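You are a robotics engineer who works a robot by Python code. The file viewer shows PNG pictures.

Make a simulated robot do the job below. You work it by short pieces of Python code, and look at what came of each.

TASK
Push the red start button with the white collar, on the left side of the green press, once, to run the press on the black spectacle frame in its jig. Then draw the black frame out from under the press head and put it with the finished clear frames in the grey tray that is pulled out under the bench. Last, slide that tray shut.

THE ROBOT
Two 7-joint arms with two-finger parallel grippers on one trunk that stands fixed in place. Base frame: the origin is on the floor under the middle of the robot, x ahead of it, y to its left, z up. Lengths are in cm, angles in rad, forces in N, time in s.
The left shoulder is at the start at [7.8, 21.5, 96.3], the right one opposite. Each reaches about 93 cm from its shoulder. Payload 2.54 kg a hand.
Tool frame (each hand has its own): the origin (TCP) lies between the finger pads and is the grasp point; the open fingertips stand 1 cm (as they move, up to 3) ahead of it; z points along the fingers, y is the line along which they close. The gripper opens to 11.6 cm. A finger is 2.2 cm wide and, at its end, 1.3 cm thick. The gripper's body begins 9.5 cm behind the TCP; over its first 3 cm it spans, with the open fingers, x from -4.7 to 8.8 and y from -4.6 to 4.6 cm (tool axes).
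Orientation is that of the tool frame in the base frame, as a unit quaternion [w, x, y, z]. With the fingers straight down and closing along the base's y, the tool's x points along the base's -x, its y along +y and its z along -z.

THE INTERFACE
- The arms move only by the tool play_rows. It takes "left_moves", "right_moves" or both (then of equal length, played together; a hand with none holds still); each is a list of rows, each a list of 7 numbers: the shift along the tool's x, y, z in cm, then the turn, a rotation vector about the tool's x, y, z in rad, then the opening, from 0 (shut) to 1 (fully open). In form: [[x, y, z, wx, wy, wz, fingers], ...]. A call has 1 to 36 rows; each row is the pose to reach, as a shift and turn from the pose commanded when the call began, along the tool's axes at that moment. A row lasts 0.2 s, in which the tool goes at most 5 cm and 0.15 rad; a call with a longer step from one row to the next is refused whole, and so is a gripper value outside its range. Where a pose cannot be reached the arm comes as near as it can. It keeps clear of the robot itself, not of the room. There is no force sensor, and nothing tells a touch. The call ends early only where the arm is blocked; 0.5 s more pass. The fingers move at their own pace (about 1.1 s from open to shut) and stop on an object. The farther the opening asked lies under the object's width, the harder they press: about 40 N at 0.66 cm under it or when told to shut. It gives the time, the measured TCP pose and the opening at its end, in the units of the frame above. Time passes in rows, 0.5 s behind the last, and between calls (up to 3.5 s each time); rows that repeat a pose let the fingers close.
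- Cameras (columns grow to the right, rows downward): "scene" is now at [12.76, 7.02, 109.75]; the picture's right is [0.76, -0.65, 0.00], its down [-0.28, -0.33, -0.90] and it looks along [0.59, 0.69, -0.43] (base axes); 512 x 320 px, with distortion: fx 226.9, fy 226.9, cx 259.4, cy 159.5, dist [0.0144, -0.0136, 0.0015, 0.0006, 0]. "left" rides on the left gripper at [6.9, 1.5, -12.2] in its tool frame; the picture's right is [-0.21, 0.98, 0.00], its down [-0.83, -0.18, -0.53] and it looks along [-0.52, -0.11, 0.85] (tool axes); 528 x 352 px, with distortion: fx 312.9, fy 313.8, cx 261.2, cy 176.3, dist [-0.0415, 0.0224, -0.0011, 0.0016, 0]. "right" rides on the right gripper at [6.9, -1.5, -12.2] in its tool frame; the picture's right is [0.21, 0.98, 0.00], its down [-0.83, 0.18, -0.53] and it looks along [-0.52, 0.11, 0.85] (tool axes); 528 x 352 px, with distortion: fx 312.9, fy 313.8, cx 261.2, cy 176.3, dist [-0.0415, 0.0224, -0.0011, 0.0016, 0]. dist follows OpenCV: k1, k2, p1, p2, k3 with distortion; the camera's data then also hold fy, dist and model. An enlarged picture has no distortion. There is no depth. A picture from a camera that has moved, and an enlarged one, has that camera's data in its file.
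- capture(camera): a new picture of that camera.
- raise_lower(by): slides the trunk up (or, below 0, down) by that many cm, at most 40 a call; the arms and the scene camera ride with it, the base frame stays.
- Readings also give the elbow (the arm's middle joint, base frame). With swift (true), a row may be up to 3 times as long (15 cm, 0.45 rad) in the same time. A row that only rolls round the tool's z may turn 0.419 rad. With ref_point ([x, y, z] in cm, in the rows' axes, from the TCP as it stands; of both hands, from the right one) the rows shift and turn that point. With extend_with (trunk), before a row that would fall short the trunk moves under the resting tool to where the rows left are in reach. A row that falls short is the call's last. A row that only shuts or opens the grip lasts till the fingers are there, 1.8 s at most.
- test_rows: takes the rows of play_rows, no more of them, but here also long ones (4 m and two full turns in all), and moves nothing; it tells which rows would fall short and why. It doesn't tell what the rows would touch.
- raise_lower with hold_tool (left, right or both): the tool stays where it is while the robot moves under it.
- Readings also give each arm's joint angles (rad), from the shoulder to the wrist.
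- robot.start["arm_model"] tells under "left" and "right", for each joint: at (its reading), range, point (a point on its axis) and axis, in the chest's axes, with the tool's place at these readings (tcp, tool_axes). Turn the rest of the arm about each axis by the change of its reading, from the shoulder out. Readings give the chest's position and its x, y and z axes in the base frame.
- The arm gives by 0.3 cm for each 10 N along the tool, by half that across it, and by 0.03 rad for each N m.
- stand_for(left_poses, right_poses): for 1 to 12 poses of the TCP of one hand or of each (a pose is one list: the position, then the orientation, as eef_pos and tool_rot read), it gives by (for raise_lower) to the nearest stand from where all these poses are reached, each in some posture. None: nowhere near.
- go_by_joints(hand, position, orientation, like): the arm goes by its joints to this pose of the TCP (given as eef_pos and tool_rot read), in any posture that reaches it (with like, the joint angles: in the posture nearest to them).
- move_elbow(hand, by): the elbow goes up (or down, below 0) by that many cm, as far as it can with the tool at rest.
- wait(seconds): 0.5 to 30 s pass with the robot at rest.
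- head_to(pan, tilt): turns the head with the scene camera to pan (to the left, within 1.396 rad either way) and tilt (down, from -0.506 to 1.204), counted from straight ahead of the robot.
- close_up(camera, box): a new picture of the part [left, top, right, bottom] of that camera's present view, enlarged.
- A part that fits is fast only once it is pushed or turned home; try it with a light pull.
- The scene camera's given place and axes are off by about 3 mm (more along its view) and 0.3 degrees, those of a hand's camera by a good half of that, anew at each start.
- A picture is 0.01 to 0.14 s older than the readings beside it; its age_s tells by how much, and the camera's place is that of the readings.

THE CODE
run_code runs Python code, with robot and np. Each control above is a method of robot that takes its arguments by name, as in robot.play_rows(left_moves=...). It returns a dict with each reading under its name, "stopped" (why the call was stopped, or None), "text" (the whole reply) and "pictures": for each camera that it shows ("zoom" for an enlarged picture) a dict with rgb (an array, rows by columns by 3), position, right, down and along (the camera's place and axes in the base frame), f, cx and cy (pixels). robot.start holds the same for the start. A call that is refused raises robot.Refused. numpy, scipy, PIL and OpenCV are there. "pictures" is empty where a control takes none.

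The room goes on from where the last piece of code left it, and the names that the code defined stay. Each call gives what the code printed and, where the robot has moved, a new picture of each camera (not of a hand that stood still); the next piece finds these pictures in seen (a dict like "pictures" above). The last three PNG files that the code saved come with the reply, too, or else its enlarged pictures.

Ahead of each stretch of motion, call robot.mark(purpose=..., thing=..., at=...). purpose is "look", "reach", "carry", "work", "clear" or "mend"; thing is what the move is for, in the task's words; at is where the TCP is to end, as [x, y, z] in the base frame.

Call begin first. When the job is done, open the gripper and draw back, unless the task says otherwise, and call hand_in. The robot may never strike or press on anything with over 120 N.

Request:
begin()

```text
The code runs in /workdir/runs/start0.
time_s: 0.0
left_eef_pos: [30.81, 46.54, 116.05]
left_tool_rot: [-0.001, 0.0, 1.0, 0.001]
left_gripper_width: 11.6
left_joint angles: [2.461, -0.202, 1.304, 1.422, 0.677, 2.011, 1.581]
left_elbow: [28.98, 16.59, 123.7]
right_eef_pos: [33.39, 0.26, 115.38]
right_tool_rot: [0.0, -0.001, 1.0, 0.0]
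right_gripper_width: 11.6
right_joint angles: [2.461, 0.291, -1.374, 1.456, -0.686, 2.011, -1.676]
right_elbow: [28.85, -29.84, 122.91]
trunk travel left (down, up): [-20.0, 8.9]
chest position: [4.75, -0.04, 96.44]
chest axes: [[1.0, 0.0004, 0.0], [-0.0004, 1.0, 0.0], [0.0, 0.0, 1.0]]
head pan, tilt: [0.866, 0.442]
at 0 s; pictures: scene, right, left
```

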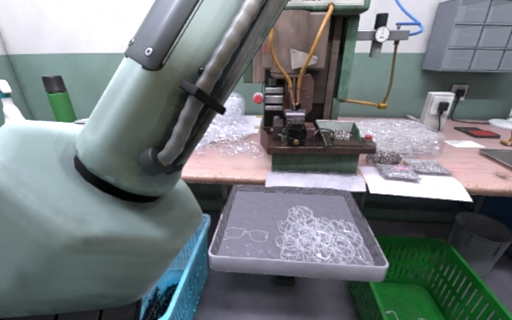

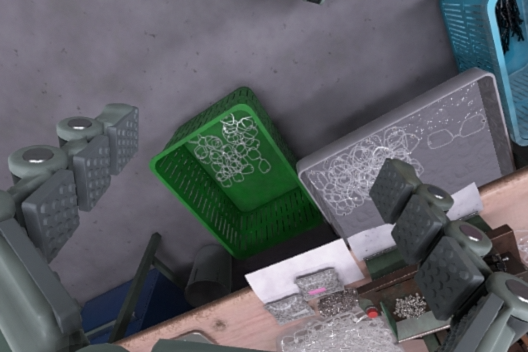

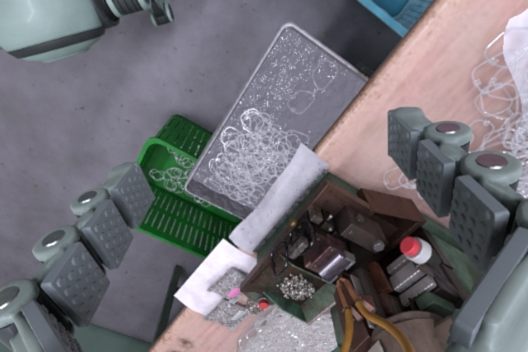

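```python
import numpy as np, cv2, json
from PIL import Image
print(robot.start.keys())
for k,v in robot.start.items():
    if k not in('pictures','text'): print(k,v)
for c,p in robot.start['pictures'].items():
    print(c,{k:v for k,v in p.items() if k!='rgb'})
z1=robot.close_up(camera='scene',box=[230,60,390,180])
z2=robot.close_up(camera='left',box=[230,160,450,330])
z3=robot.close_up(camera='scene',box=[190,160,410,300])
```

```text
dict_keys(['stopped', 'text', 'time_s', 'left_eef_pos', 'left_tool_rot', 'left_gripper_width', 'left_joint angles', 'left_elbow', 'right_eef_pos', 'right_tool_rot', 'right_gripper_width', 'right_joint angles', 'right_elbow', 'trunk travel left (down, up)', 'chest position', 'chest axes', 'head pan, tilt', 'pictures', 'arm_model'])
stopped None
time_s 0.0
left_eef_pos [30.81, 46.54, 116.05]
left_tool_rot [-0.001, 0.0, 1.0, 0.001]
left_gripper_width 11.6
left_joint angles [2.461, -0.202, 1.304, 1.422, 0.677, 2.011, 1.581]
left_elbow [28.98, 16.59, 123.7]
right_eef_pos [33.39, 0.26, 115.38]
right_tool_rot [0.0, -0.001, 1.0, 0.0]
right_gripper_width 11.6
right_joint angles [2.461, 0.291, -1.374, 1.456, -0.686, 2.011, -1.676]
right_elbow [28.85, -29.84, 122.91]
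trunk travel left (down, up) [-20.0, 8.9]
chest position [4.75, -0.04, 96.44]
chest axes [[1.0, 0.0004, 0.0], [-0.0004, 1.0, 0.0], [0.0, 0.0, 1.0]]
head pan, tilt [0.866, 0.442]
arm_model {'left': {'at': [2.46039, -0.20263, 1.30359, 1.42175, 0.67649, 2.00992, 1.58127], 'range': [[-1.15192, 2.96706], [-0.40143, 2.56563], [-2.56563, 2.56563], [0.03491, 2.51327], [-2.86234, 2.86234], [-2.00713, 2.00713], [-3.00197, 3.00197]], 'point': [[3.0, 15.06, 0.0], [3.0, 21.5, 0.0], [9.48, 19.39, 7.99], [24.42, 16.35, 27.27], [25.77, 25.51, 33.32], [25.99, 46.42, 43.18], [26.0, 46.43, 37.68]], 'axis': [[0.0, -1.0, 0.0], [-0.7768, 0.0, 0.6297], [-0.6169, 0.2012, -0.7609], [-0.7827, -0.2586, 0.5661], [-0.0096, -0.9045, -0.4264], [-0.9999, 0.0107, -0.0003], [-0.0003, -0.0014, 1.0]], 'slides': [False, False, False, False, False, False, False], 'tcp': [26.0, 46.45, 19.68], 'tool_axes': [[-1.0, 0.0002, -0.0003], [0.0002, 1.0, 0.0014], [0.0003, 0.0014, -1.0]]}, 'right': {'at': [2.46109, 0.29182, -1.3734, 1.45543, -0.68591, 2.00992, -1.67552], 'range': [[-1.15192, 2.96706], [-0.40143, 2.56563], [-2.56563, 2.56563], [0.03491, 2.51327], [-2.86234, 2.86234], [-2.00713, 2.00713], [-3.00197, 3.00197]], 'point': [[3.0, -15.06, 0.0], [3.0, -21.5, 0.0], [9.33, -24.52, 7.82], [24.14, -29.69, 26.74], [26.36, -20.69, 32.78], [28.53, 0.12, 42.63], [28.53, 0.12, 37.13]], 'axis': [[0.0, -1.0, 0.0], [0.7773, 0.0, -0.6291], [0.6025, -0.2877, 0.7444], [-0.7977, -0.1879, 0.5731], [0.0941, 0.8998, 0.4261], [-0.9946, 0.104, 0.0001], [0.0, 0.001, -1.0]], 'slides': [False, False, False, False, False, False, False], 'tcp': [28.53, 0.14, 19.13], 'tool_axes': [[-1.0, -0.0005, 0.0], [-0.0005, 1.0, 0.001], [0.0, 0.001, -1.0]]}}
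scene {'position': array([ 12.76,   7.02, 109.75]), 'right': array([ 0.7621, -0.6475,  0.    ]), 'down': array([-0.2772, -0.3263, -0.9037]), 'along': array([ 0.5851,  0.6887, -0.4281]), 'f': 226.9, 'cx': 259.4, 'cy': 159.5, 'fy': 226.9, 'dist': array([ 0.0144, -0.0136,  0.0015,  0.0006,  0.    ]), 'model': 'radial', 'age_s': 0.022}
right {'position': array([ 26.43,  -1.35, 127.67]), 'right': array([-2.168e-01,  9.762e-01,  8.000e-04]), 'down': array([0.8261, 0.183 , 0.5331]), 'along': array([ 0.5203,  0.1162, -0.846 ]), 'f': 312.9, 'cx': 261.2, 'cy': 176.3, 'fy': 313.8, 'dist': array([-0.0415,  0.0224, -0.0011,  0.0016,  0.    ]), 'model': 'radial', 'age_s': 0.047}
left {'position': array([ 24.  ,  47.9 , 128.23]), 'right': array([0.2144, 0.9767, 0.0014]), 'down': array([ 0.8255, -0.182 ,  0.5342]), 'along': array([ 0.522 , -0.1133, -0.8454]), 'f': 312.9, 'cx': 261.2, 'cy': 176.3, 'fy': 313.8, 'dist': array([-0.0415,  0.0224, -0.0011,  0.0016,  0.    ]), 'model': 'radial', 'age_s': 0.038}
at 0 s; pictures: 002_zoom.png, 003_zoom.png, 004_zoom.png
```

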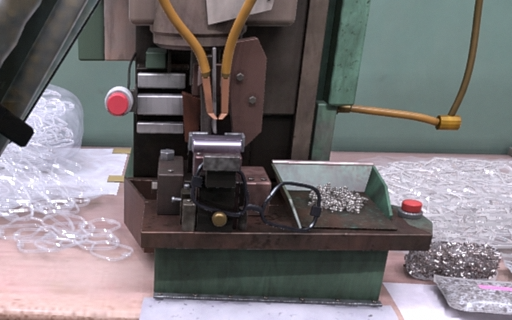

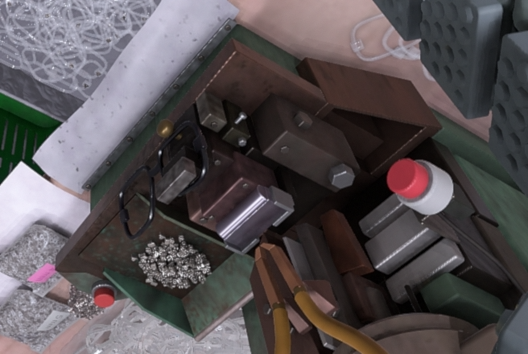

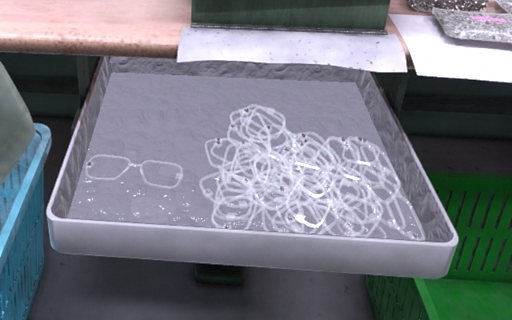

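```python
def show(p,name,scale=2):
    im=Image.fromarray(p['rgb']); im=im.resize((int(im.width*scale),int(im.height*scale)),Image.LANCZOS); im.save(name)
z4=robot.close_up(camera='scene',box=[270,100,346,152])
z5=robot.close_up(camera='left',box=[266,190,366,290])
z6=robot.close_up(camera='scene',box=[240,76,310,126])
for z in (z1,z2,z3,z4,z5,z6):
    p=z['pictures']['zoom']; print(p['rgb'].shape,{k:v for k,v in p.items() if k!='rgb'})
show(z4['pictures']['zoom'],'a.png');show(z5['pictures']['zoom'],'b.png');show(z6['pictures']['zoom'],'c.png')
```

```text
(320, 512, 3) {'position': array([ 12.76,   7.02, 109.75]), 'right': array([ 0.7621, -0.6475,  0.    ]), 'down': array([-0.2772, -0.3263, -0.9037]), 'along': array([ 0.5851,  0.6887, -0.4281]), 'f': 605.1, 'cx': 121.7, 'cy': 265.2, 'age_s': 0.022}
(354, 528, 3) {'position': array([ 24.  ,  47.9 , 128.23]), 'right': array([0.2144, 0.9767, 0.0014]), 'down': array([ 0.8255, -0.182 ,  0.5342]), 'along': array([ 0.522 , -0.1133, -0.8454]), 'f': 643.0, 'cx': 99.5, 'cy': 33.4, 'age_s': 0.038}
(320, 512, 3) {'position': array([ 12.76,   7.02, 109.75]), 'right': array([ 0.7621, -0.6475,  0.    ]), 'down': array([-0.2772, -0.3263, -0.9037]), 'along': array([ 0.5851,  0.6887, -0.4281]), 'f': 521.4, 'cx': 163.4, 'cy': -0.9, 'age_s': 0.022}
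(320, 512, 3) {'position': array([ 12.76,   7.02, 109.75]), 'right': array([ 0.7621, -0.6475,  0.    ]), 'down': array([-0.2772, -0.3263, -0.9037]), 'along': array([ 0.5851,  0.6887, -0.4281]), 'f': 1395.5, 'cx': -42.3, 'cy': 366.1, 'age_s': 0.022}
(354, 528, 3) {'position': array([ 24.  ,  47.9 , 128.23]), 'right': array([0.2144, 0.9767, 0.0014]), 'down': array([ 0.8255, -0.182 ,  0.5342]), 'along': array([ 0.522 , -0.1133, -0.8454]), 'f': 1100.0, 'cx': 70.0, 'cy': -48.3, 'age_s': 0.038}
(320, 512, 3) {'position': array([ 12.76,   7.02, 109.75]), 'right': array([ 0.7621, -0.6475,  0.    ]), 'down': array([-0.2772, -0.3263, -0.9037]), 'along': array([ 0.5851,  0.6887, -0.4281]), 'f': 1453.8, 'cx': 156.3, 'cy': 534.6, 'age_s': 0.022}
at 0 s; pictures: a.png, b.png, c.png
```

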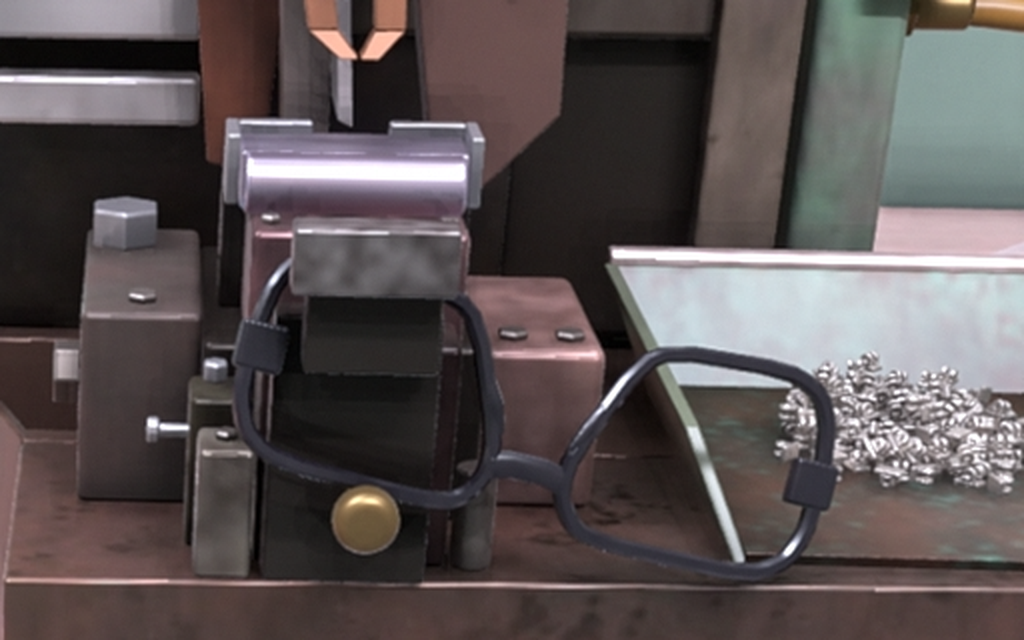

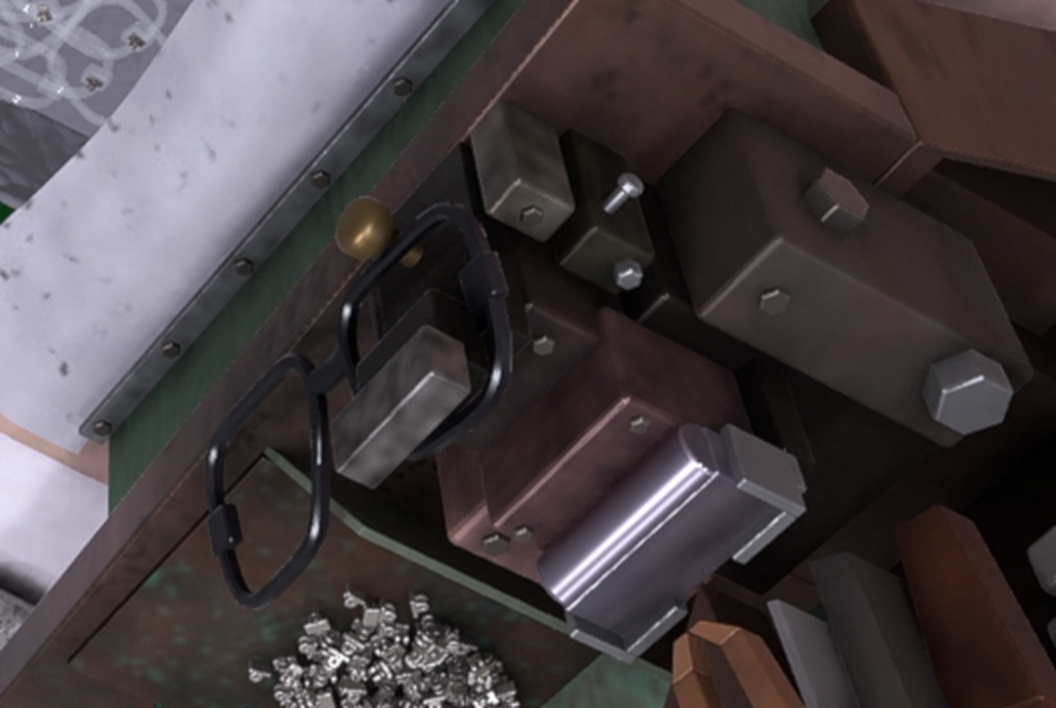

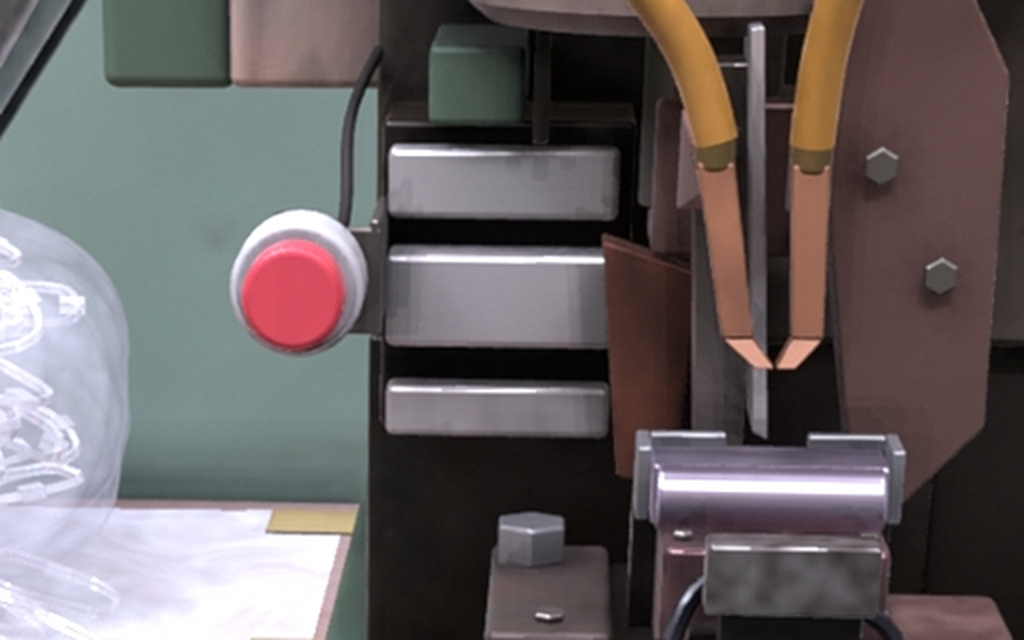

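```python
def ray(p,u,v,s=1):
    u=(u+0.5)/s-0.5; v=(v+0.5)/s-0.5
    if 'dist' in p and p.get('dist') is not None:
        K=np.array([[p['f'],0,p['cx']],[0,p.get('fy',p['f']),p['cy']],[0,0,1]])
        x,y=cv2.undistortPoints(np.array([[[u,v]]],float),K,np.array(p['dist'],float))[0,0]
    else:
        x=(u-p['cx'])/p['f']; y=(v-p['cy'])/p['f']
    d=x*np.array(p['right'])+y*np.array(p['down'])+np.array(p['along'])
    return np.array(p['position'],float),d/np.linalg.norm(d)
def tri(*rays):
    A=np.zeros((3,3));b=np.zeros(3)
    for o,d in rays:
        M=np.eye(3)-np.outer(d,d);A+=M;b+=M@o
    X=np.linalg.solve(A,b)
    return X,[round(float(np.linalg.norm(np.cross(X-o,d))),2) for o,d in rays]
def proj(p,X,s=1):
    X=np.array(X,float)-p['position']
    c=np.array([X@p['right'],X@p['down'],X@p['along']])
    if 'dist' in p and p.get('dist') is not None:
        K=np.array([[p['f'],0,p['cx']],[0,p.get('fy',p['f']),p['cy']],[0,0,1]])
        uv=cv2.projectPoints(c[None],np.zeros(3),np.zeros(3),K,np.array(p['dist'],float))[0][0,0]
    else: uv=np.array([p['cx']+p['f']*c[0]/c[2],p['cy']+p['f']*c[1]/c[2]])
    return (uv+0.5)*s-0.5
def onz(r,z):
    o,d=r; return o+d*(z-o[2])/d[2]
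Z=lambda z:z['pictures']['zoom']
np.set_printoptions(precision=2,suppress=True)
A,B,C=Z(z4),Z(z5),Z(z6)
pts={
'brass':(ray(A,365,519,2),ray(B,365,228,2)),
'bolt big':(ray(A,126,205,2),ray(B,968,392,2)),
'bolt small':(ray(A,142,295,2),ray(B,773,300,2)),
'hingeR':(ray(A,811,484,2),ray(B,224,526,2)),
'hingeL':(ray(A,261,346,2),ray(B,482,276,2)),
'bridge':(ray(A,528,463,2),ray(B,326,376,2)),
'lip TL front':(ray(A,295,230,2),ray(B,433,373,2)),
'lip TR front':(ray(A,461,232,2),ray(B,338,471,2)),
'lip BL front':(ray(A,293,294,2),ray(B,426,325,2)),
'button':(ray(C,292,300,2),ray(Z(z2),404,177)),
'bolt on red1':(ray(A,513,333,2),ray(B,521,533,2)),
'bolt on red2':(ray(A,570,335,2),ray(B,495,543,2)),
'red stop':(ray(Z(z1),412,203),ray(Z(z2),104,299)),
}
for k,r in pts.items(): print(k,*tri(*r))
zz=robot.close_up(camera='left',box=[170,10,390,240]); show(Z(zz),'a.png'); zl=Z(zz)
zz=robot.close_up(camera='right',box=[280,50,528,270]); show(Z(zz),'b.png'); zr=Z(zz)
zz=robot.close_up(camera='left',box=[380,215,460,295]); show(Z(zz),'c.png'); zb=Z(zz)
```

```text
brass [59.51 45.85 86.98] [0.26, 0.26]
bolt big [64.35 58.96 90.77] [0.14, 0.14]
bolt small [61.13 54.88 89.92] [0.27, 0.27]
hingeR [69.01 40.45 87.05] [0.21, 0.21]
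hingeL [58.35 48.36 90.68] [0.19, 0.19]
bridge [63.18 44.19 87.96] [0.28, 0.28]
lip TL front [57.84 46.99 93.8 ] [0.29, 0.29]
lip TR front [60.36 44.5  93.81] [0.25, 0.25]
lip BL front [57.87 46.99 92.34] [0.26, 0.26]
button [58.61 61.35 96.75] [0.34, 0.34]
bolt on red1 [67.94 48.34 89.32] [0.54, 0.54]
bolt on red2 [68.83 47.52 89.09] [0.26, 0.26]
red stop [81.67 35.86 86.34] [0.2, 0.2]
at 0 s; pictures: a.png, b.png, c.png
```

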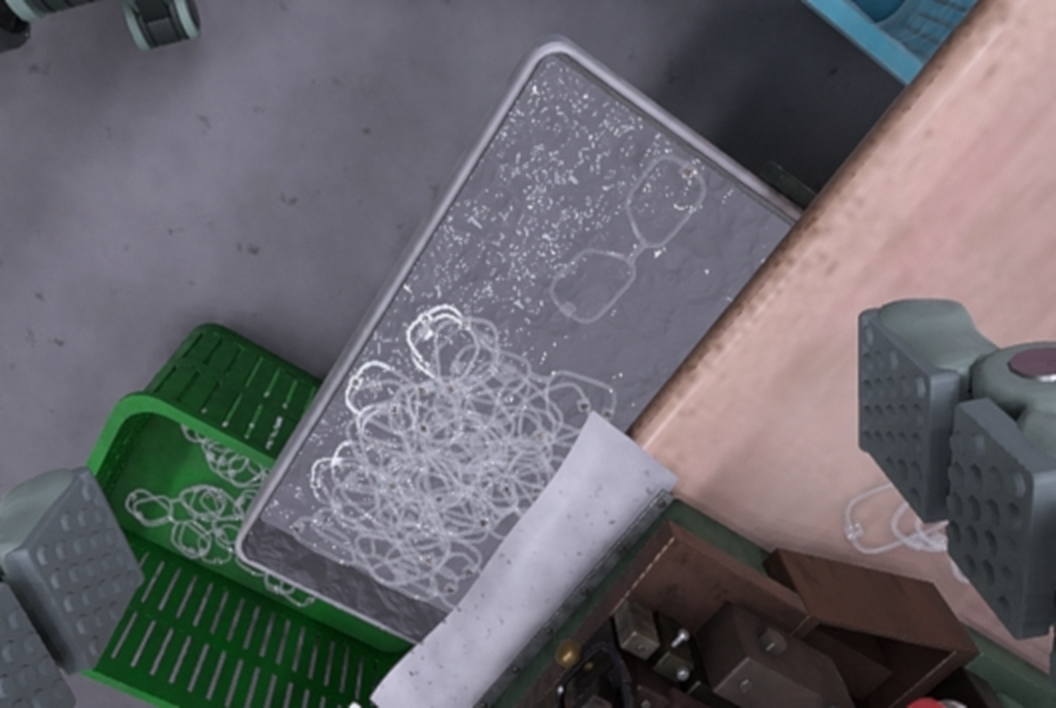

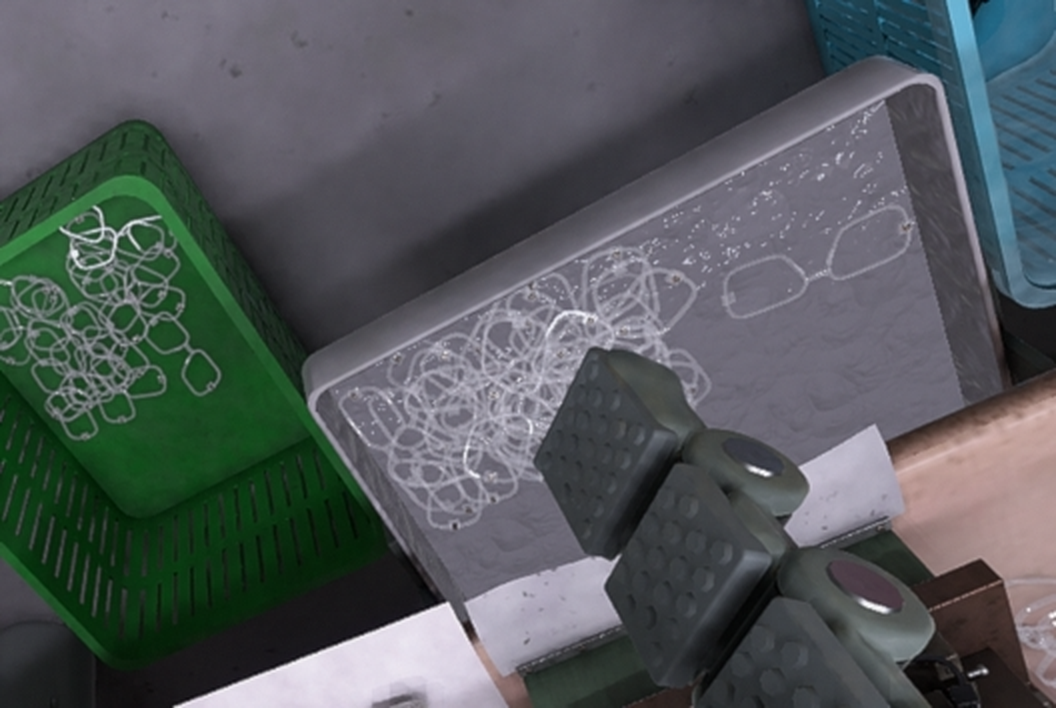

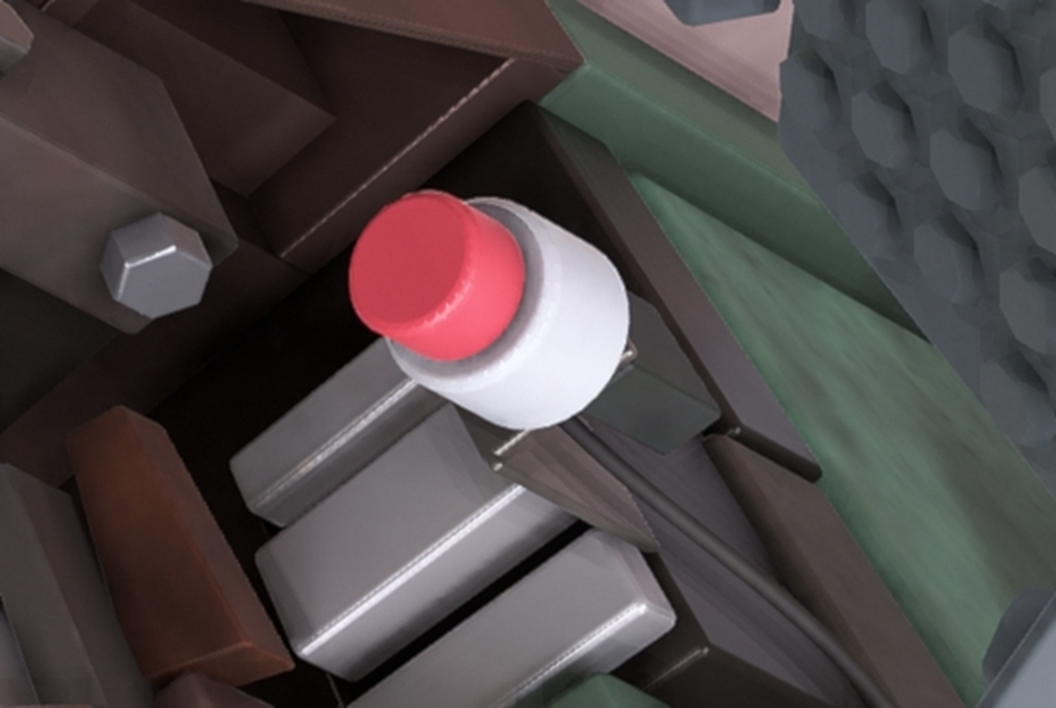

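```python
T=Z(z3)
pts={
'tray FL':(ray(T,50,215),ray(zl,551,44,2),ray(zr,937,80,2)),
'tray FR':(ray(T,457,241),ray(zl,238,553,2),ray(zr,310,400,2)),
'clear hingeL':(ray(T,89,164),ray(zl,687,171,2),ray(zr,906,227,2)),
'clear hingeR':(ray(T,178,176),ray(zl,567,308,2),ray(zr,728,299,2)),
'paper FL':(ray(T,177,62),ray(zl,593,411,2),ray(zr,876,425,2)),
'paper BL':(ray(T,180,28),ray(zl,677,478,2),ray(zr,904,512,2)),
'button':(ray(C,292,301,2),ray(zb,409,259,2)),
'button base':(ray(C,299,281,2),ray(zb,475,293,2)),
}
for k,r in pts.items(): print(k,*tri(*r))
for nm,bx in (('a.png',[215,60,315,130]),('b.png',[240,0,400,100]),('c.png',[250,130,380,200])):
    zz=robot.close_up(camera='scene',box=bx); show(Z(zz),nm)
```

```text
tray FL [32.32 51.59 58.69] [0.3, 0.16, 0.32]
tray FR [66.53 17.53 58.4 ] [0.07, 0.2, 0.15]
clear hingeL [43.51 60.37 53.64] [0.17, 0.29, 0.13]
clear hingeR [52.25 49.85 53.54] [0.25, 0.27, 0.03]
paper FL [51.6  49.85 73.56] [0.23, 0.32, 0.17]
paper BL [56.67 54.48 74.95] [0.48, 0.45, 0.06]
button [58.38 61.14 96.75] [0.29, 0.29]
button base [59.31 62.1  96.93] [0.19, 0.19]
at 0 s; pictures: a.png, b.png, c.png
```

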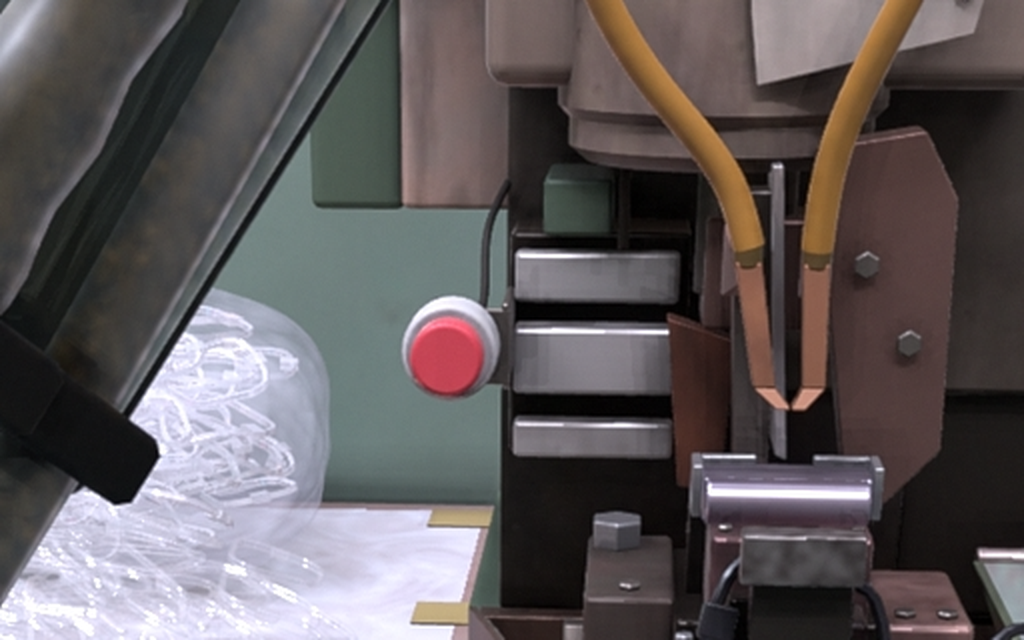

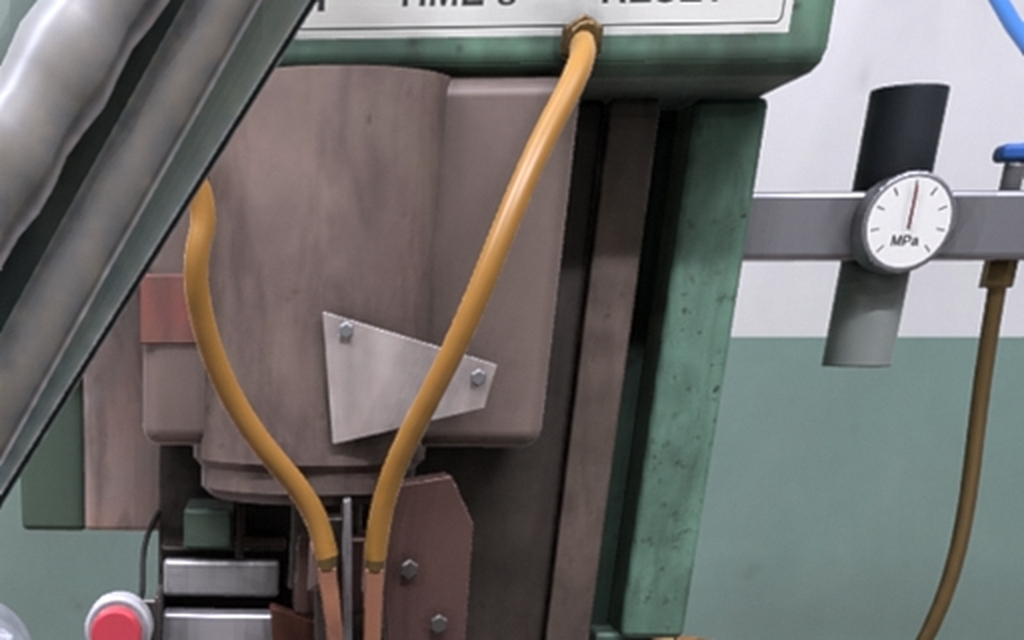

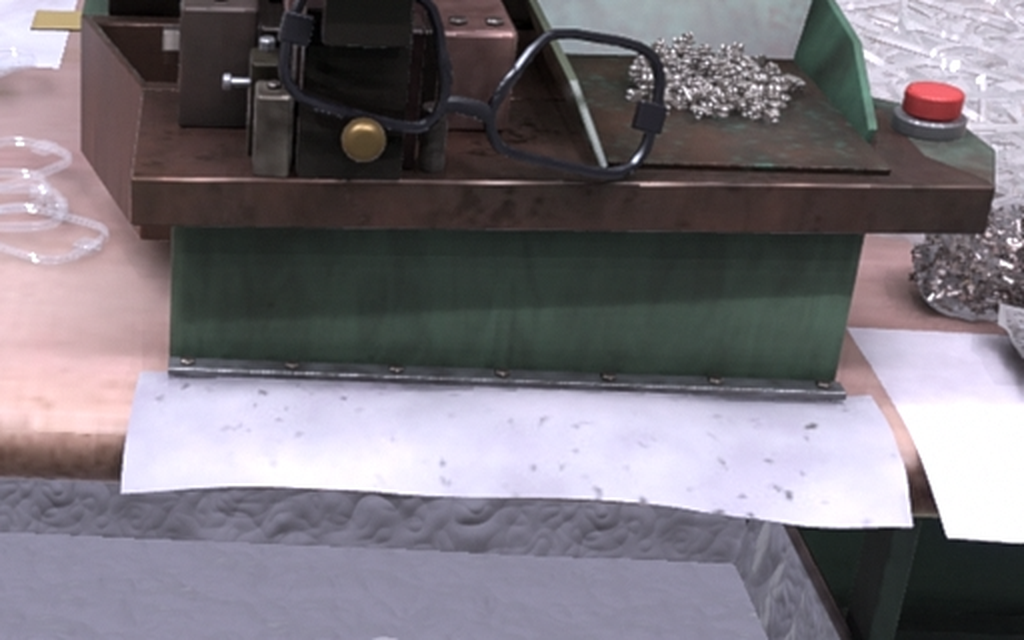

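```python
from scipy.spatial.transform import Rotation as Rot, Slerp
from scipy.optimize import least_squares
th=np.radians(45.1)
N=np.array([np.cos(th),np.sin(th),0]); L=np.array([-np.sin(th),np.cos(th),0]); U=np.array([0,0,1.])
MB=np.stack([N,L,U],1)
W=lambda a,b,z:MB@np.array([a,b,z],float)
Bn=lambda X:MB.T@np.array(X,float)
def q2R(q): return Rot.from_quat([q[1],q[2],q[3],q[0]]).as_matrix()
def R2q(R):
    q=Rot.from_matrix(R).as_quat(); return [float(q[3]),float(q[0]),float(q[1]),float(q[2])]
def ori(pitch,yaw=0,roll=0):
    # pitch: deg below horizontal; yaw: deg left of bench normal; roll about tool z; roll 0 = camera under / toward robot
    R0=np.stack([-U,L,N],1)
    return Rot.from_rotvec(U*np.radians(yaw)).as_matrix()@Rot.from_rotvec(L*np.radians(pitch)).as_matrix()@R0@Rot.from_rotvec([0,0,np.radians(roll)]).as_matrix()
AM=robot.start['arm_model']
def fk(q,hand='left',chest=np.array([4.75,-0.04,96.44])):
    m=AM[hand]; R=np.eye(3); t=np.zeros(3); P=[]
    for i in range(7):
        p=np.array(m['point'][i]); ax=np.array(m['axis'][i]); ax=ax/np.linalg.norm(ax)
        P.append(R@p+t+chest)
        Ri=Rot.from_rotvec(ax*(q[i]-m['at'][i])).as_matrix()
        t=R@(p-Ri@p)+t; R=R@Ri
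    return R@np.array(m['tcp'])+t+chest, R@np.array(m['tool_axes']).T, np.array(P)
def ik(p,R,q0,hand='left',chest=np.array([4.75,-0.04,96.44]),w=0.3):
    rg=np.array(AM[hand]['range']); q0=np.clip(q0,rg[:,0]+1e-3,rg[:,1]-1e-3)
    def f(q):
        a,b,_=fk(q,hand,chest); return np.r_[a-p,30*Rot.from_matrix(b@R.T).as_rotvec(),w*(q-q0)]
    s=least_squares(f,q0,bounds=(rg[:,0],rg[:,1])); return s.x,np.linalg.norm(s.fun[:6])
def rows_from(p0,R0,poses):
    out=[]
    for p,R,g in poses:
        out.append([float(x) for x in np.r_[R0.T@(p-p0),Rot.from_matrix(R0.T@R).as_rotvec(),g]])
    return out
cmd={'left':(np.array(robot.start['left_eef_pos']),q2R(robot.start['left_tool_rot']),1.0)}
q=np.array(robot.start['left_joint angles'])
print(fk(q)[0],Bn(cmd['left'][0]))
for k,r in pts.items(): print(k,Bn(tri(*r)[0]))
for pitch in (0,15,30):
  for roll in (0,90,-90,180):
    R=ori(pitch,0,roll); p=W(82,1.9,96.75)
    r=robot.test_rows(left_moves=rows_from(*cmd['left'][:2],[(W(68,1.9,100),R,0),(p,R,0)]))
    print(pitch,roll,r['text'][:600])
```

```text
[ 30.74  46.4  116.11] [ 54.71  11.03 116.05]
tray FL [59.36 13.52 58.69]
tray FR [ 59.38 -34.75  58.4 ]
clear hingeL [73.47 11.79 53.64]
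clear hingeR [72.19 -1.82 53.54]
paper FL [71.73 -1.36 73.56]
paper BL [78.59 -1.69 74.95]
button [84.52  1.8  96.75]
button base [85.85  1.82 96.93]
0 0 left hand would fall short: row 1, 2 (row 1: the arm would meet the other arm; short by 17.6 cm and 1.326 rad; another posture of the arm reaches the last pose; with extend_with the robot looks for a place from which the rows are in reach)
0 90 left hand would fall short: row 1, 2 (row 1: the arm would meet the other arm; short by 19.8 cm and 1.501 rad; another posture of the arm reaches the last pose; with extend_with the robot looks for a place from which the rows are in reach)
0 -90 left hand would fall short: row 1, 2 (row 1: the arm would meet the robot's body; short by 7.9 cm and 0.908 rad; another posture of the arm reaches the last pose; with extend_with the robot looks for a place from which the rows are in reach)
0 180 left hand would fall short: row 1, 2 (row 1: the arm would meet the other arm; short by 20.3 cm and 2.304 rad; another posture of the arm reaches the last pose; with extend_with the robot looks for a place from which the rows are in reach)
15 0 left hand would fall short: row 1 (row 1: the arm would meet the other arm; short by 17.2 cm and 1.134 rad; another posture of the arm reaches the last pose; with extend_with the robot looks for a place from which the rows are in reach)
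15 90 left hand would fall short: row 1, 2 (row 1: the arm would meet the other arm; short by 19.3 cm and 1.274 rad; another posture of the arm reaches the last pose; with extend_with the robot looks for a place from which the rows are in reach)
15 -90 left hand would fall short: row 1, 2 (row 1: the arm would meet the robot's body; short by 9.4 cm and 1.047 rad; another posture of the arm reaches the last pose; with extend_with the robot looks for a place from which the rows are in reach)
15 180 left hand would fall short: row 1, 2 (row 1: the arm would meet the robot's body; short by 19.2 cm and 2.129 rad; another posture of the arm reaches the last pose; with extend_with the robot looks for a place from which the rows are in reach)
30 0 left hand would fall short: row 1, 2 (row 1: the arm would meet the other arm; short by 16.1 cm and 0.908 rad; another posture of the arm reaches the last pose; with extend_with the robot looks for a place from which the rows are in reach)
30 90 left hand would fall short: row 1, 2 (row 1: the arm would meet the other arm; short by 18.5 cm and 1.047 rad; another posture of the arm reaches the last pose; with extend_with the robot looks for a place from which the rows are in reach)
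30 -90 left hand would fall short: row 1, 2 (row 1: the arm would meet the robot's body; short by 9.7 cm and 1.047 rad; another posture of the arm reaches the last pose; with extend_with the robot looks for a place from which the rows are in reach)
30 180 left hand would fall short: row 1, 2 (row 1: the arm would meet the robot's body; short by 18.4 cm and 1.99 rad; another posture of the arm reaches the last pose; with extend_with the robot looks for a place from which the rows are in reach)
at 0 s; pictures: scene
```

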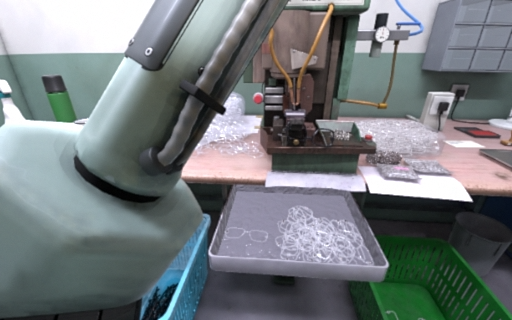

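```python
rng=np.random.default_rng(0)
rg=np.array(AM['left']['range'])
def family(p,R,n=60,chest=np.array([4.75,-0.04,96.44]),hand='left'):
    out=[]
    for i in range(n):
        q0=rng.uniform(rg[:,0],rg[:,1])
        s,e=ik(p,R,q0,hand,chest,w=0.02)
        if e<0.1: out.append(s)
    return out
qs=np.array(robot.start['left_joint angles'])
for nm,p,R in (('btn20',W(80,1.8,97),ori(20)),('btn35',W(80,1.8,98),ori(35)),('btn20r180',W(80,1.8,97),ori(20,0,180)),('frame',W(77,-20,87),ori(10)),('tray',W(65,-2,57),ori(70))):
    F=family(p,R,50)
    F.sort(key=lambda s:np.linalg.norm(s-qs))
    print(nm)
    for s in F[::max(1,len(F)//9)]:
        print('  ',s,'elbow',fk(s)[2][3],'d',round(np.linalg.norm(s-qs),2))
print('floor back',Bn(onz(ray(T,110,73),53.4)),Bn(onz(ray(T,355,83),53.4)))
```

```text
btn20
   [ 1.53 -0.4   1.27  2.06  2.44  1.06  2.13] elbow [40.71  9.55 95.78] d 2.37
   [ 2.2  -0.38  1.94  2.06  2.51  0.65  1.47] elbow [ 35.    10.18 115.39] d 2.48
   [ 2.83  0.15  2.57  2.06  0.36 -0.49  2.94] elbow [ 19.95  27.7  128.71] d 3.23
   [0.8  0.22 0.53 2.06 2.82 1.58 3.  ] elbow [33.2  30.06 73.91] d 3.28
   [ 0.48  0.91  0.22  2.06  0.17 -1.64  0.62] elbow [19.21 49.45 78.72] d 4.61
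   [ 2.47 -0.24  2.2   2.06 -0.4  -0.5  -2.15] elbow [ 30.17  14.63 122.51] d 4.75
   [ 1.98  1.57 -1.72  2.06  0.54 -1.39  1.25] elbow [ 9.71 56.46 96.96] d 4.96
   [-0.08  2.55 -0.34  2.06  0.69 -0.77  2.18] elbow [ 11.88  41.64 124.81] d 5.02
   [-0.7   1.57  0.97  2.06  0.54 -1.39  1.25] elbow [ 9.7  56.46 96.98] d 5.04
   [ 2.45  1.57 -2.19  2.06  0.54 -1.39  1.25] elbow [ 9.7  56.46 96.97] d 5.24
   [-0.08  2.55 -0.34  2.06 -2.45  0.76 -0.97] elbow [ 11.88  41.64 124.81] d 5.91
   [ 2.18  1.57 -1.92  2.06 -2.6   1.39 -1.89] elbow [ 9.7  56.46 96.96] d 6.1
btn35
   [ 2.08 -0.37  1.67  1.9   1.87  0.85  2.12] elbow [ 36.9  10.6 112.6] d 1.89
   [ 2.32 -0.32  1.92  1.9  -1.37 -0.62 -1.11] elbow [ 33.05  12.18 118.87] d 4.36
   [ 1.45 -0.22  1.    1.9  -0.95 -1.42 -0.72] elbow [42.15 15.43 93.45] d 4.59
   [ 0.76  1.05  0.01  1.9   0.45 -1.85  0.67] elbow [21.19 51.86 85.3 ] d 4.7
   [ 0.8   0.83  0.15  1.9   0.22 -1.92  0.44] elbow [25.86 47.47 81.45] d 4.73
   [ 0.02  2.38 -0.2   1.9   1.29 -0.82  1.48] elbow [  9.13  45.83 121.6 ] d 4.84
   [-0.04  2.57 -0.3   1.9   1.37 -0.63  1.55] elbow [ 10.69  41.02 125.38] d 4.91
   [ 2.34  1.48 -1.95  1.9   0.88 -1.51  1.09] elbow [11.99 56.12 99.52] d 5.13
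   [-0.01  2.51 -0.27  1.89 -1.8   0.69 -1.62] elbow [ 10.08  42.66 124.26] d 5.85
   [-0.04  2.57 -0.3   1.89 -1.77  0.63 -1.6 ] elbow [ 10.69  41.02 125.38] d 5.89
   [ 2.37  1.47 -1.98  1.89 -2.25  1.51 -2.05] elbow [11.95 56.12 99.62] d 5.99
btn20r180
   [ 2.14 -0.4   1.87  2.06 -0.66 -0.69  1.55] elbow [ 35.89   9.55 113.63] d 3.15
   [ 2.83  0.15  2.57  2.06  0.36 -0.49 -0.2 ] elbow [ 19.96  27.68 128.71] d 3.44
   [ 1.53 -0.4   1.27  2.06 -0.7  -1.06  2.13] elbow [40.71  9.55 95.75] d 3.6
   [ 0.94  0.    0.68  2.06 -0.46 -1.47  2.75] elbow [37.02 22.85 77.2 ] d 4.24
   [ 0.81  0.2   0.54  2.06 -0.33 -1.57  2.98] elbow [33.56 29.41 74.09] d 4.43
   [ 0.76  1.57 -0.5   2.06 -2.61  1.4   1.25] elbow [ 9.72 56.46 96.91] d 4.58
   [-0.46  1.57  0.72  2.06 -2.61  1.39  1.25] elbow [ 9.7  56.46 96.99] d 4.87
   [ 2.48  1.57 -2.22  2.06 -2.61  1.39  1.25] elbow [ 9.71 56.46 96.97] d 5.22
   [ 0.06  2.2  -0.21  2.06  0.71 -1.01 -1.33] elbow [  8.58  50.03 116.73] d 5.64
   [ 0.01  1.57  0.25  2.06  0.54 -1.39 -1.89] elbow [ 9.68 56.46 97.08] d 5.86
   [ 2.08  1.57 -1.82  2.06  0.54 -1.39 -1.89] elbow [ 9.71 56.46 96.96] d 6.09
frame
   [ 0.65 -0.4   0.43  1.85 -0.94 -0.84  0.16] elbow [28.9   8.54 71.65] d 4.12
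   [ 0.57 -0.18  0.22  1.85 -0.87 -1.03  0.35] elbow [28.11 15.66 68.5 ] d 4.25
   [ 0.54  0.04  0.04  1.85 -0.78 -1.2   0.52] elbow [27.57 23.09 67.57] d 4.37
   [ 0.58  0.39 -0.25  1.85 -0.59 -1.43  0.81] elbow [27.25 34.39 70.33] d 4.53
   [ 1.23  0.94 -1.29  1.85 -0.02 -1.66  1.53] elbow [28.74 48.7  89.62] d 4.87
   [ 0.82  0.77 -0.73  1.85  2.86  1.62 -1.93] elbow [27.78 44.97 79.85] d 5.02
   [ 2.03  0.81 -2.34  1.85  0.4  -1.56  2.06] elbow [ 30.93  45.82 106.37] d 5.26
   [ 2.17  0.68 -2.57  1.85  0.52 -1.48  2.21] elbow [ 31.64  42.71 110.81] d 5.35
   [-1.    2.43  0.62  1.85  0.49 -1.5   2.17] elbow [ 31.48  43.49 109.88] d 5.68
   [ 1.83  0.91 -2.06  1.85 -2.86  1.62 -1.24] elbow [ 30.2   47.92 101.4 ] d 5.81
   [ 1.83  0.91 -2.06  1.85 -2.86  1.62 -1.24] elbow [ 30.2   47.92 101.4 ] d 5.81
   [-0.9   2.57  0.44  1.85 -2.54  1.42 -0.83] elbow [ 32.15  39.82 113.66] d 6.03
tray
   [ 1.59 -0.4   2.12  1.96  2.12  0.85  2.13] elbow [40.65  9.36 95.94] d 2.34
   [ 1.95 -0.05  2.57  1.96  2.17  0.41  1.65] elbow [ 40.86  20.86 107.93] d 2.64
   [ 0.04  1.1  -0.26  1.96  0.73 -1.45  1.27] elbow [10.4  52.47 80.31] d 4.73
   [-0.02  0.82 -0.    1.96  0.54 -1.63  1.03] elbow [ 9.2  46.97 72.44] d 4.77
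   [ 0.25 -0.07  0.59  1.96 -0.26 -1.77  0.09] elbow [18.15 20.26 62.98] d 4.81
   [ 1.2   1.39 -1.68  1.96  0.93 -1.13  1.57] elbow [15.43 55.51 93.19] d 4.82
   [-0.93  2.46 -0.09  1.96  0.98 -0.42  2.25] elbow [ 30.69  43.61 111.  ] d 5.22
   [ 0.31  1.3  -0.66  1.96 -2.3   1.3  -1.72] elbow [12.47 54.81 86.71] d 5.59
   [-0.02  0.69  0.08  1.96 -2.69  1.69 -2.23] elbow [ 9.31 43.9  69.55] d 5.89
   [-0.92  2.31  0.02  1.96 -2.1   0.55 -1.07] elbow [ 27.73  47.38 109.01] d 6.05
floor back [98.3  13.04 53.4 ] [ 98.61 -33.57  53.4 ]
at 0 s; pictures: none, as the robot has not moved
```

```python
qn=np.array([0.5,0.8,0.2,2.06,0.17,-1.64,0.6])
for a_,pitch in ((68,15),(70,10),(66,20)):
    Rb=ori(pitch); pp=W(a_,1.8,97+(82-a_)*np.tan(np.radians(pitch))*0.5)
    s,e=ik(pp,Rb,qn,w=0.05); print('pre',a_,pitch,s,e,fk(s)[2][3])
    for t in np.linspace(0,1,11):
        p,R,P=fk(qs+(s-qs)*t)
        print('  ',round(t,1),'tcp',Bn(p),'z',MB.T@R[:,2],'wrist',Bn(P[5]),'elbow(base)',P[3])
```

```text
pre 68 15 [ 0.43  0.85  0.26  2.45  0.08 -1.91  0.61] 5.0137180973190783e-05 [18.95 48.11 76.6 ]
   0.0 tcp [ 54.57  10.97 116.11] z [ 0. -0. -1.] wrist [ 54.56  11.01 139.61] elbow(base) [ 29.16  16.33 123.73]
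   0.1 tcp [ 58.64  22.65 111.22] z [ 0.01  0.39 -0.92] wrist [ 58.48  13.57 132.9 ] elbow(base) [ 34.36  19.94 119.21]
   0.2 tcp [ 58.23  33.78 111.84] z [-0.07  0.75 -0.66] wrist [ 59.91  16.12 127.25] elbow(base) [ 38.29  23.54 113.53]
   0.3 tcp [ 55.87  40.72 118.  ] z [-0.15  0.96 -0.22] wrist [ 59.47  18.06 123.09] elbow(base) [ 40.68  27.1  107.08]
   0.4 tcp [ 54.41  41.12 127.18] z [-0.15  0.95  0.29] wrist [ 57.86  18.88 120.39] elbow(base) [ 41.38  30.58 100.32]
   0.5 tcp [ 55.65  34.91 135.33] z [-0.    0.71  0.71] wrist [ 55.75  18.26 118.74] elbow(base) [40.4  33.95 93.75]
   0.6 tcp [ 59.68  24.31 138.64] z [0.26 0.35 0.9 ] wrist [ 53.59  16.15 117.46] elbow(base) [37.87 37.18 87.81]
   0.7 tcp [ 64.98  12.9  135.15] z [0.57 0.   0.82] wrist [ 51.59  12.84 115.84] elbow(base) [34.08 40.23 82.89]
   0.8 tcp [ 69.27   4.17 125.44] z [ 0.83 -0.2   0.52] wrist [ 49.7    8.87 113.31] elbow(base) [29.37 43.09 79.29]
   0.9 tcp [ 70.6    0.34 112.16] z [ 0.97 -0.2   0.11] wrist [ 47.7    4.96 109.63] elbow(base) [24.17 45.72 77.19]
   1.0 tcp [68.    1.8  98.88] z [ 0.97 -0.   -0.26] wrist [ 45.3    1.8  104.96] elbow(base) [18.95 48.11 76.6 ]
pre 70 10 [ 0.31  0.81  0.3   2.43 -0.02 -1.72  0.62] 6.155934469529577e-05 [16.77 47.13 74.34]
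   0.0 tcp [ 54.57  10.97 116.11] z [ 0. -0. -1.] wrist [ 54.56  11.01 139.61] elbow(base) [ 29.16  16.33 123.73]
   0.1 tcp [ 58.47  22.07 110.95] z [-0.02  0.39 -0.92] wrist [ 58.87  12.98 132.62] elbow(base) [ 34.63  19.79 118.88]
   0.2 tcp [ 58.15  32.67 111.22] z [-0.11  0.75 -0.66] wrist [ 60.68  15.11 126.63] elbow(base) [ 38.72  23.24 112.77]
   0.3 tcp [ 56.16  39.31 116.91] z [-0.19  0.96 -0.22] wrist [ 60.58  16.81 122.09] elbow(base) [ 41.12  26.65 105.86]
   0.4 tcp [ 55.22  39.77 125.53] z [-0.17  0.94  0.28] wrist [ 59.29  17.57 119.  ] elbow(base) [41.68 30.   98.66]
   0.5 tcp [ 56.95  34.03 133.18] z [-0.02  0.72  0.69] wrist [ 57.44  17.01 116.98] elbow(base) [40.42 33.25 91.69]
   0.6 tcp [ 61.27  24.14 136.25] z [0.25 0.39 0.89] wrist [ 55.46  15.07 115.36] elbow(base) [37.51 36.38 85.45]
   0.7 tcp [ 66.64  13.39 132.91] z [0.56 0.06 0.83] wrist [ 53.56  12.   113.44] elbow(base) [33.25 39.35 80.36]
   0.8 tcp [ 70.93   4.98 123.7 ] z [ 0.82 -0.14  0.55] wrist [ 51.65   8.31 110.69] elbow(base) [28.05 42.15 76.72]
   0.9 tcp [ 72.34   0.96 111.01] z [ 0.97 -0.16  0.18] wrist [ 49.51   4.68 106.86] elbow(base) [22.39 44.75 74.71]
   1.0 tcp [70.    1.8  98.06] z [ 0.98  0.   -0.17] wrist [ 46.86   1.8  102.14] elbow(base) [16.77 47.13 74.34]
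pre 66 20 [ 0.48  1.16  0.17  2.45  0.42 -2.01  0.93] 0.00034224169531051404 [15.81 53.73 85.36]
   0.0 tcp [ 54.57  10.97 116.11] z [ 0. -0. -1.] wrist [ 54.56  11.01 139.61] elbow(base) [ 29.16  16.33 123.73]
   0.1 tcp [ 59.09  23.75 110.76] z [ 0.02  0.36 -0.93] wrist [ 58.51  15.2  132.64] elbow(base) [ 34.25  21.03 119.39]
   0.2 tcp [ 58.16  36.31 111.02] z [-0.06  0.73 -0.68] wrist [ 59.46  19.13 127.01] elbow(base) [ 37.91  25.7  113.8 ]
   0.3 tcp [ 54.28  44.52 117.58] z [-0.17  0.96 -0.24] wrist [ 58.21  22.06 123.27] elbow(base) [ 39.84  30.28 107.47]
   0.4 tcp [ 50.83  45.28 128.18] z [-0.21  0.93  0.29] wrist [ 55.74  23.33 121.37] elbow(base) [ 39.9   34.68 100.98]
   0.5 tcp [ 50.49  38.02 138.27] z [-0.1   0.66  0.75] wrist [ 52.93  22.57 120.73] elbow(base) [38.16 38.83 94.94]
   0.6 tcp [ 53.99  25.19 143.02] z [0.15 0.23 0.96] wrist [ 50.41  19.8  120.42] elbow(base) [34.88 42.67 89.88]
   0.7 tcp [ 59.87  11.35 139.6 ] z [ 0.49 -0.18  0.86] wrist [ 48.46  15.48 119.48] elbow(base) [30.47 46.12 86.21]
   0.8 tcp [ 65.38   1.31 128.58] z [ 0.78 -0.39  0.49] wrist [ 46.96  10.41 117.18] elbow(base) [25.44 49.15 84.21]
   0.9 tcp [ 67.87  -1.91 113.66] z [ 0.95 -0.32  0.02] wrist [ 45.59   5.55 113.25] elbow(base) [20.36 51.7  83.96]
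   1.0 tcp [66.    1.8  99.91] z [ 0.94 -0.   -0.34] wrist [ 43.92   1.8  107.95] elbow(base) [15.81 53.73 85.36]
at 0 s; pictures: none, as the robot has not moved
```

```python
from scipy.interpolate import CubicSpline
import time
qr=np.array(robot.start['right_joint angles']); pr,Rr,Pr=fk(qr,'right')
obst=np.array([pr+(Pr[5]-pr)*t for t in np.linspace(0,1,6)]+[Pr[3]+(Pr[5]-Pr[3])*t for t in np.linspace(0,1,5)])
# fast FK
def rod(ax,a):
    K=np.array([[0,-ax[2],ax[1]],[ax[2],0,-ax[0]],[-ax[1],ax[0],0]])
    return np.eye(3)[None]+np.sin(a)[:,None,None]*K+(1-np.cos(a))[:,None,None]*(K@K)
def fkv(Q,chest=np.array([4.75,-0.04,96.44])):
    m=AM['left']; n=len(Q); R=np.tile(np.eye(3),(n,1,1)); t=np.zeros((n,3)); P=[]
    for i in range(7):
        p=np.array(m['point'][i]); ax=np.array(m['axis'][i]); ax=ax/np.linalg.norm(ax)
        P.append(R@p+t+chest); Ri=rod(ax,Q[:,i]-m['at'][i])
        t=np.einsum('nij,nj->ni',R,p-Ri@p)+t; R=R@Ri
    return R@np.array(m['tcp'])+t+chest,R@np.array(m['tool_axes']).T,np.stack(P,1)
pend=W(75,1.8,97.5); Rend=ori(10)
qe,_=ik(pend,Rend,np.array([0.5,0.4,0.3,2.2,-0.2,-1.5,0.2]),w=0.05); print(qe)
def optpath(wj=6,wr=10):
    n=16
    Q0=qs+(qe-qs)*np.linspace(0,1,n+1)[1:,None]
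    def f(x):
        Q=np.vstack([qs,x.reshape(n,7)]); p,R,P=fkv(Q)
        dR=(R[1:]-R[:-1]).reshape(n,9)/1.414
        r=[np.diff(p,axis=0).ravel(),wr*dR.ravel(),wj*np.diff(Q,axis=0).ravel(),np.diff(p,2,axis=0).ravel(),2*wj*np.diff(Q,2,axis=0).ravel(),20*(p[-1]-pend),400*(R[-1]-Rend).ravel()]
        d=np.linalg.norm(P[:,3,None]-obst[None],axis=2).min(1); r.append(3*np.maximum(0,16.5-d))
        a=p@N; r.append(3*np.maximum(0,a-(66+9*np.linspace(0,1,n+1)**6)))
        return np.concatenate(r)
    lo=np.tile(rg[:,0]+0.1,n);hi=np.tile(rg[:,1]-0.05,n)
    s=least_squares(f,np.clip(Q0.ravel(),lo+1e-3,hi-1e-3),bounds=(lo,hi),max_nfev=60)
    return np.vstack([qs,s.x.reshape(n,7)])
t0=time.time(); Q=optpath(); print(time.time()-t0)
p,R,P=fkv(Q)
for i in range(len(Q)): print(Q[i],Bn(p[i]),MB.T@R[i][:,2],P[i,3])
poses=[(p[i],R[i],0) for i in range(1,len(Q))]
tail=[(W(82,1.8,96.75),ori(10),0),(W(70,-3,95),ori(10),0),(W(70,-20,88),ori(10),0),(W(77,-20,87),ori(10),0),(W(64,-15,87),ori(20),0),(W(64,-2,58),ori(70),0)]
r=robot.test_rows(left_moves=rows_from(*cmd['left'][:2],poses)); print(r['text'],r.keys())
r=robot.test_rows(left_moves=rows_from(*cmd['left'][:2],poses+tail)); print(r['text'])
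```

```text
[ 0.49  0.43  0.41  2.28 -0.19 -1.54  0.19]
3.2402732372283936
[ 2.46 -0.2   1.3   1.42  0.68  2.01  1.58] [ 54.57  10.97 116.11] [ 0. -0. -1.] [ 29.16  16.33 123.73]
[ 2.27 -0.2   1.24  1.37  0.57  1.96  1.4 ] [ 56.26  11.66 114.63] [-0.11  0.29 -0.95] [ 33.76  16.33 119.37]
[ 2.08 -0.21  1.18  1.35  0.47  1.9   1.23] [ 57.49  11.69 113.37] [-0.22  0.54 -0.81] [ 37.58  15.94 114.01]
[ 1.88 -0.23  1.12  1.37  0.38  1.81  1.07] [ 58.54  11.42 112.26] [-0.29  0.75 -0.6 ] [ 40.3   15.25 107.87]
[ 1.68 -0.25  1.05  1.41  0.3   1.7   0.93] [ 59.56  11.01 111.23] [-0.32  0.89 -0.34] [ 41.77  14.47 101.21]
[ 1.48 -0.27  0.99  1.48  0.23  1.56  0.79] [ 60.59  10.52 110.26] [-0.3   0.95 -0.05] [41.88 13.73 94.35]
[ 1.27 -0.29  0.93  1.56  0.18  1.4   0.67] [ 61.63   9.97 109.31] [-0.22  0.95  0.22] [40.65 13.11 87.65]
[ 1.08 -0.3   0.88  1.67  0.13  1.21  0.56] [ 62.68   9.38 108.38] [-0.11  0.88  0.46] [38.21 12.69 81.47]
[ 0.89 -0.3   0.83  1.79  0.09  0.99  0.46] [ 63.74   8.73 107.45] [0.05 0.77 0.64] [34.87 12.48 76.12]
[ 0.72 -0.3   0.79  1.92  0.06  0.76  0.37] [ 64.78   8.03 106.5 ] [0.22 0.62 0.75] [31.07 12.43 71.87]
[ 0.58 -0.3   0.77  2.06  0.02  0.49  0.29] [ 65.77   7.26 105.49] [0.41 0.47 0.78] [27.46 12.39 68.91]
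[ 0.48 -0.3   0.74  2.19 -0.02  0.2   0.2 ] [ 66.71   6.41 104.4 ] [0.59 0.33 0.73] [24.75 12.36 67.16]
[ 0.44 -0.3   0.73  2.3  -0.08 -0.1   0.11] [ 67.62   5.51 103.19] [0.75 0.23 0.62] [23.58 12.34 66.52]
[ 0.45 -0.28  0.7   2.39 -0.14 -0.43  0.01] [ 68.67   4.57 101.88] [0.88 0.15 0.46] [24.05 12.99 66.58]
[ 0.52 -0.23  0.68  2.42 -0.22 -0.75 -0.1 ] [ 70.16   3.63 100.48] [0.96 0.08 0.28] [26.1  14.72 67.34]
[ 0.62 -0.15  0.65  2.38 -0.29 -1.07 -0.21] [72.29  2.7  99.01] [1.   0.04 0.07] [29.29 17.56 69.06]
[ 0.75 -0.04  0.63  2.28 -0.37 -1.38 -0.33] [74.99  1.8  97.5 ] [ 0.98  0.   -0.17] [32.89 21.3  72.01]
left hand would fall short: row 10, 11, 12, 13, 14, 15, 16 (row 10: joint 6 at its end (1 is at the shoulder); short by 1.1 cm and 4.346 rad; another posture of the arm reaches the last pose; with extend_with the robot looks for a place from which the rows are in reach) dict_keys(['stopped', 'text', 'left hand would fall short', 'pictures'])
left hand would fall short: row 10, 11, 12, 13, 14, 15, 16, 17, 18, 19, 20, 21, 22 (row 10: joint 6 at its end (1 is at the shoulder); short by 1.1 cm and 4.346 rad; another posture of the arm reaches the last pose; with extend_with the robot looks for a place from which the rows are in reach)
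at 0 s; pictures: scene
```

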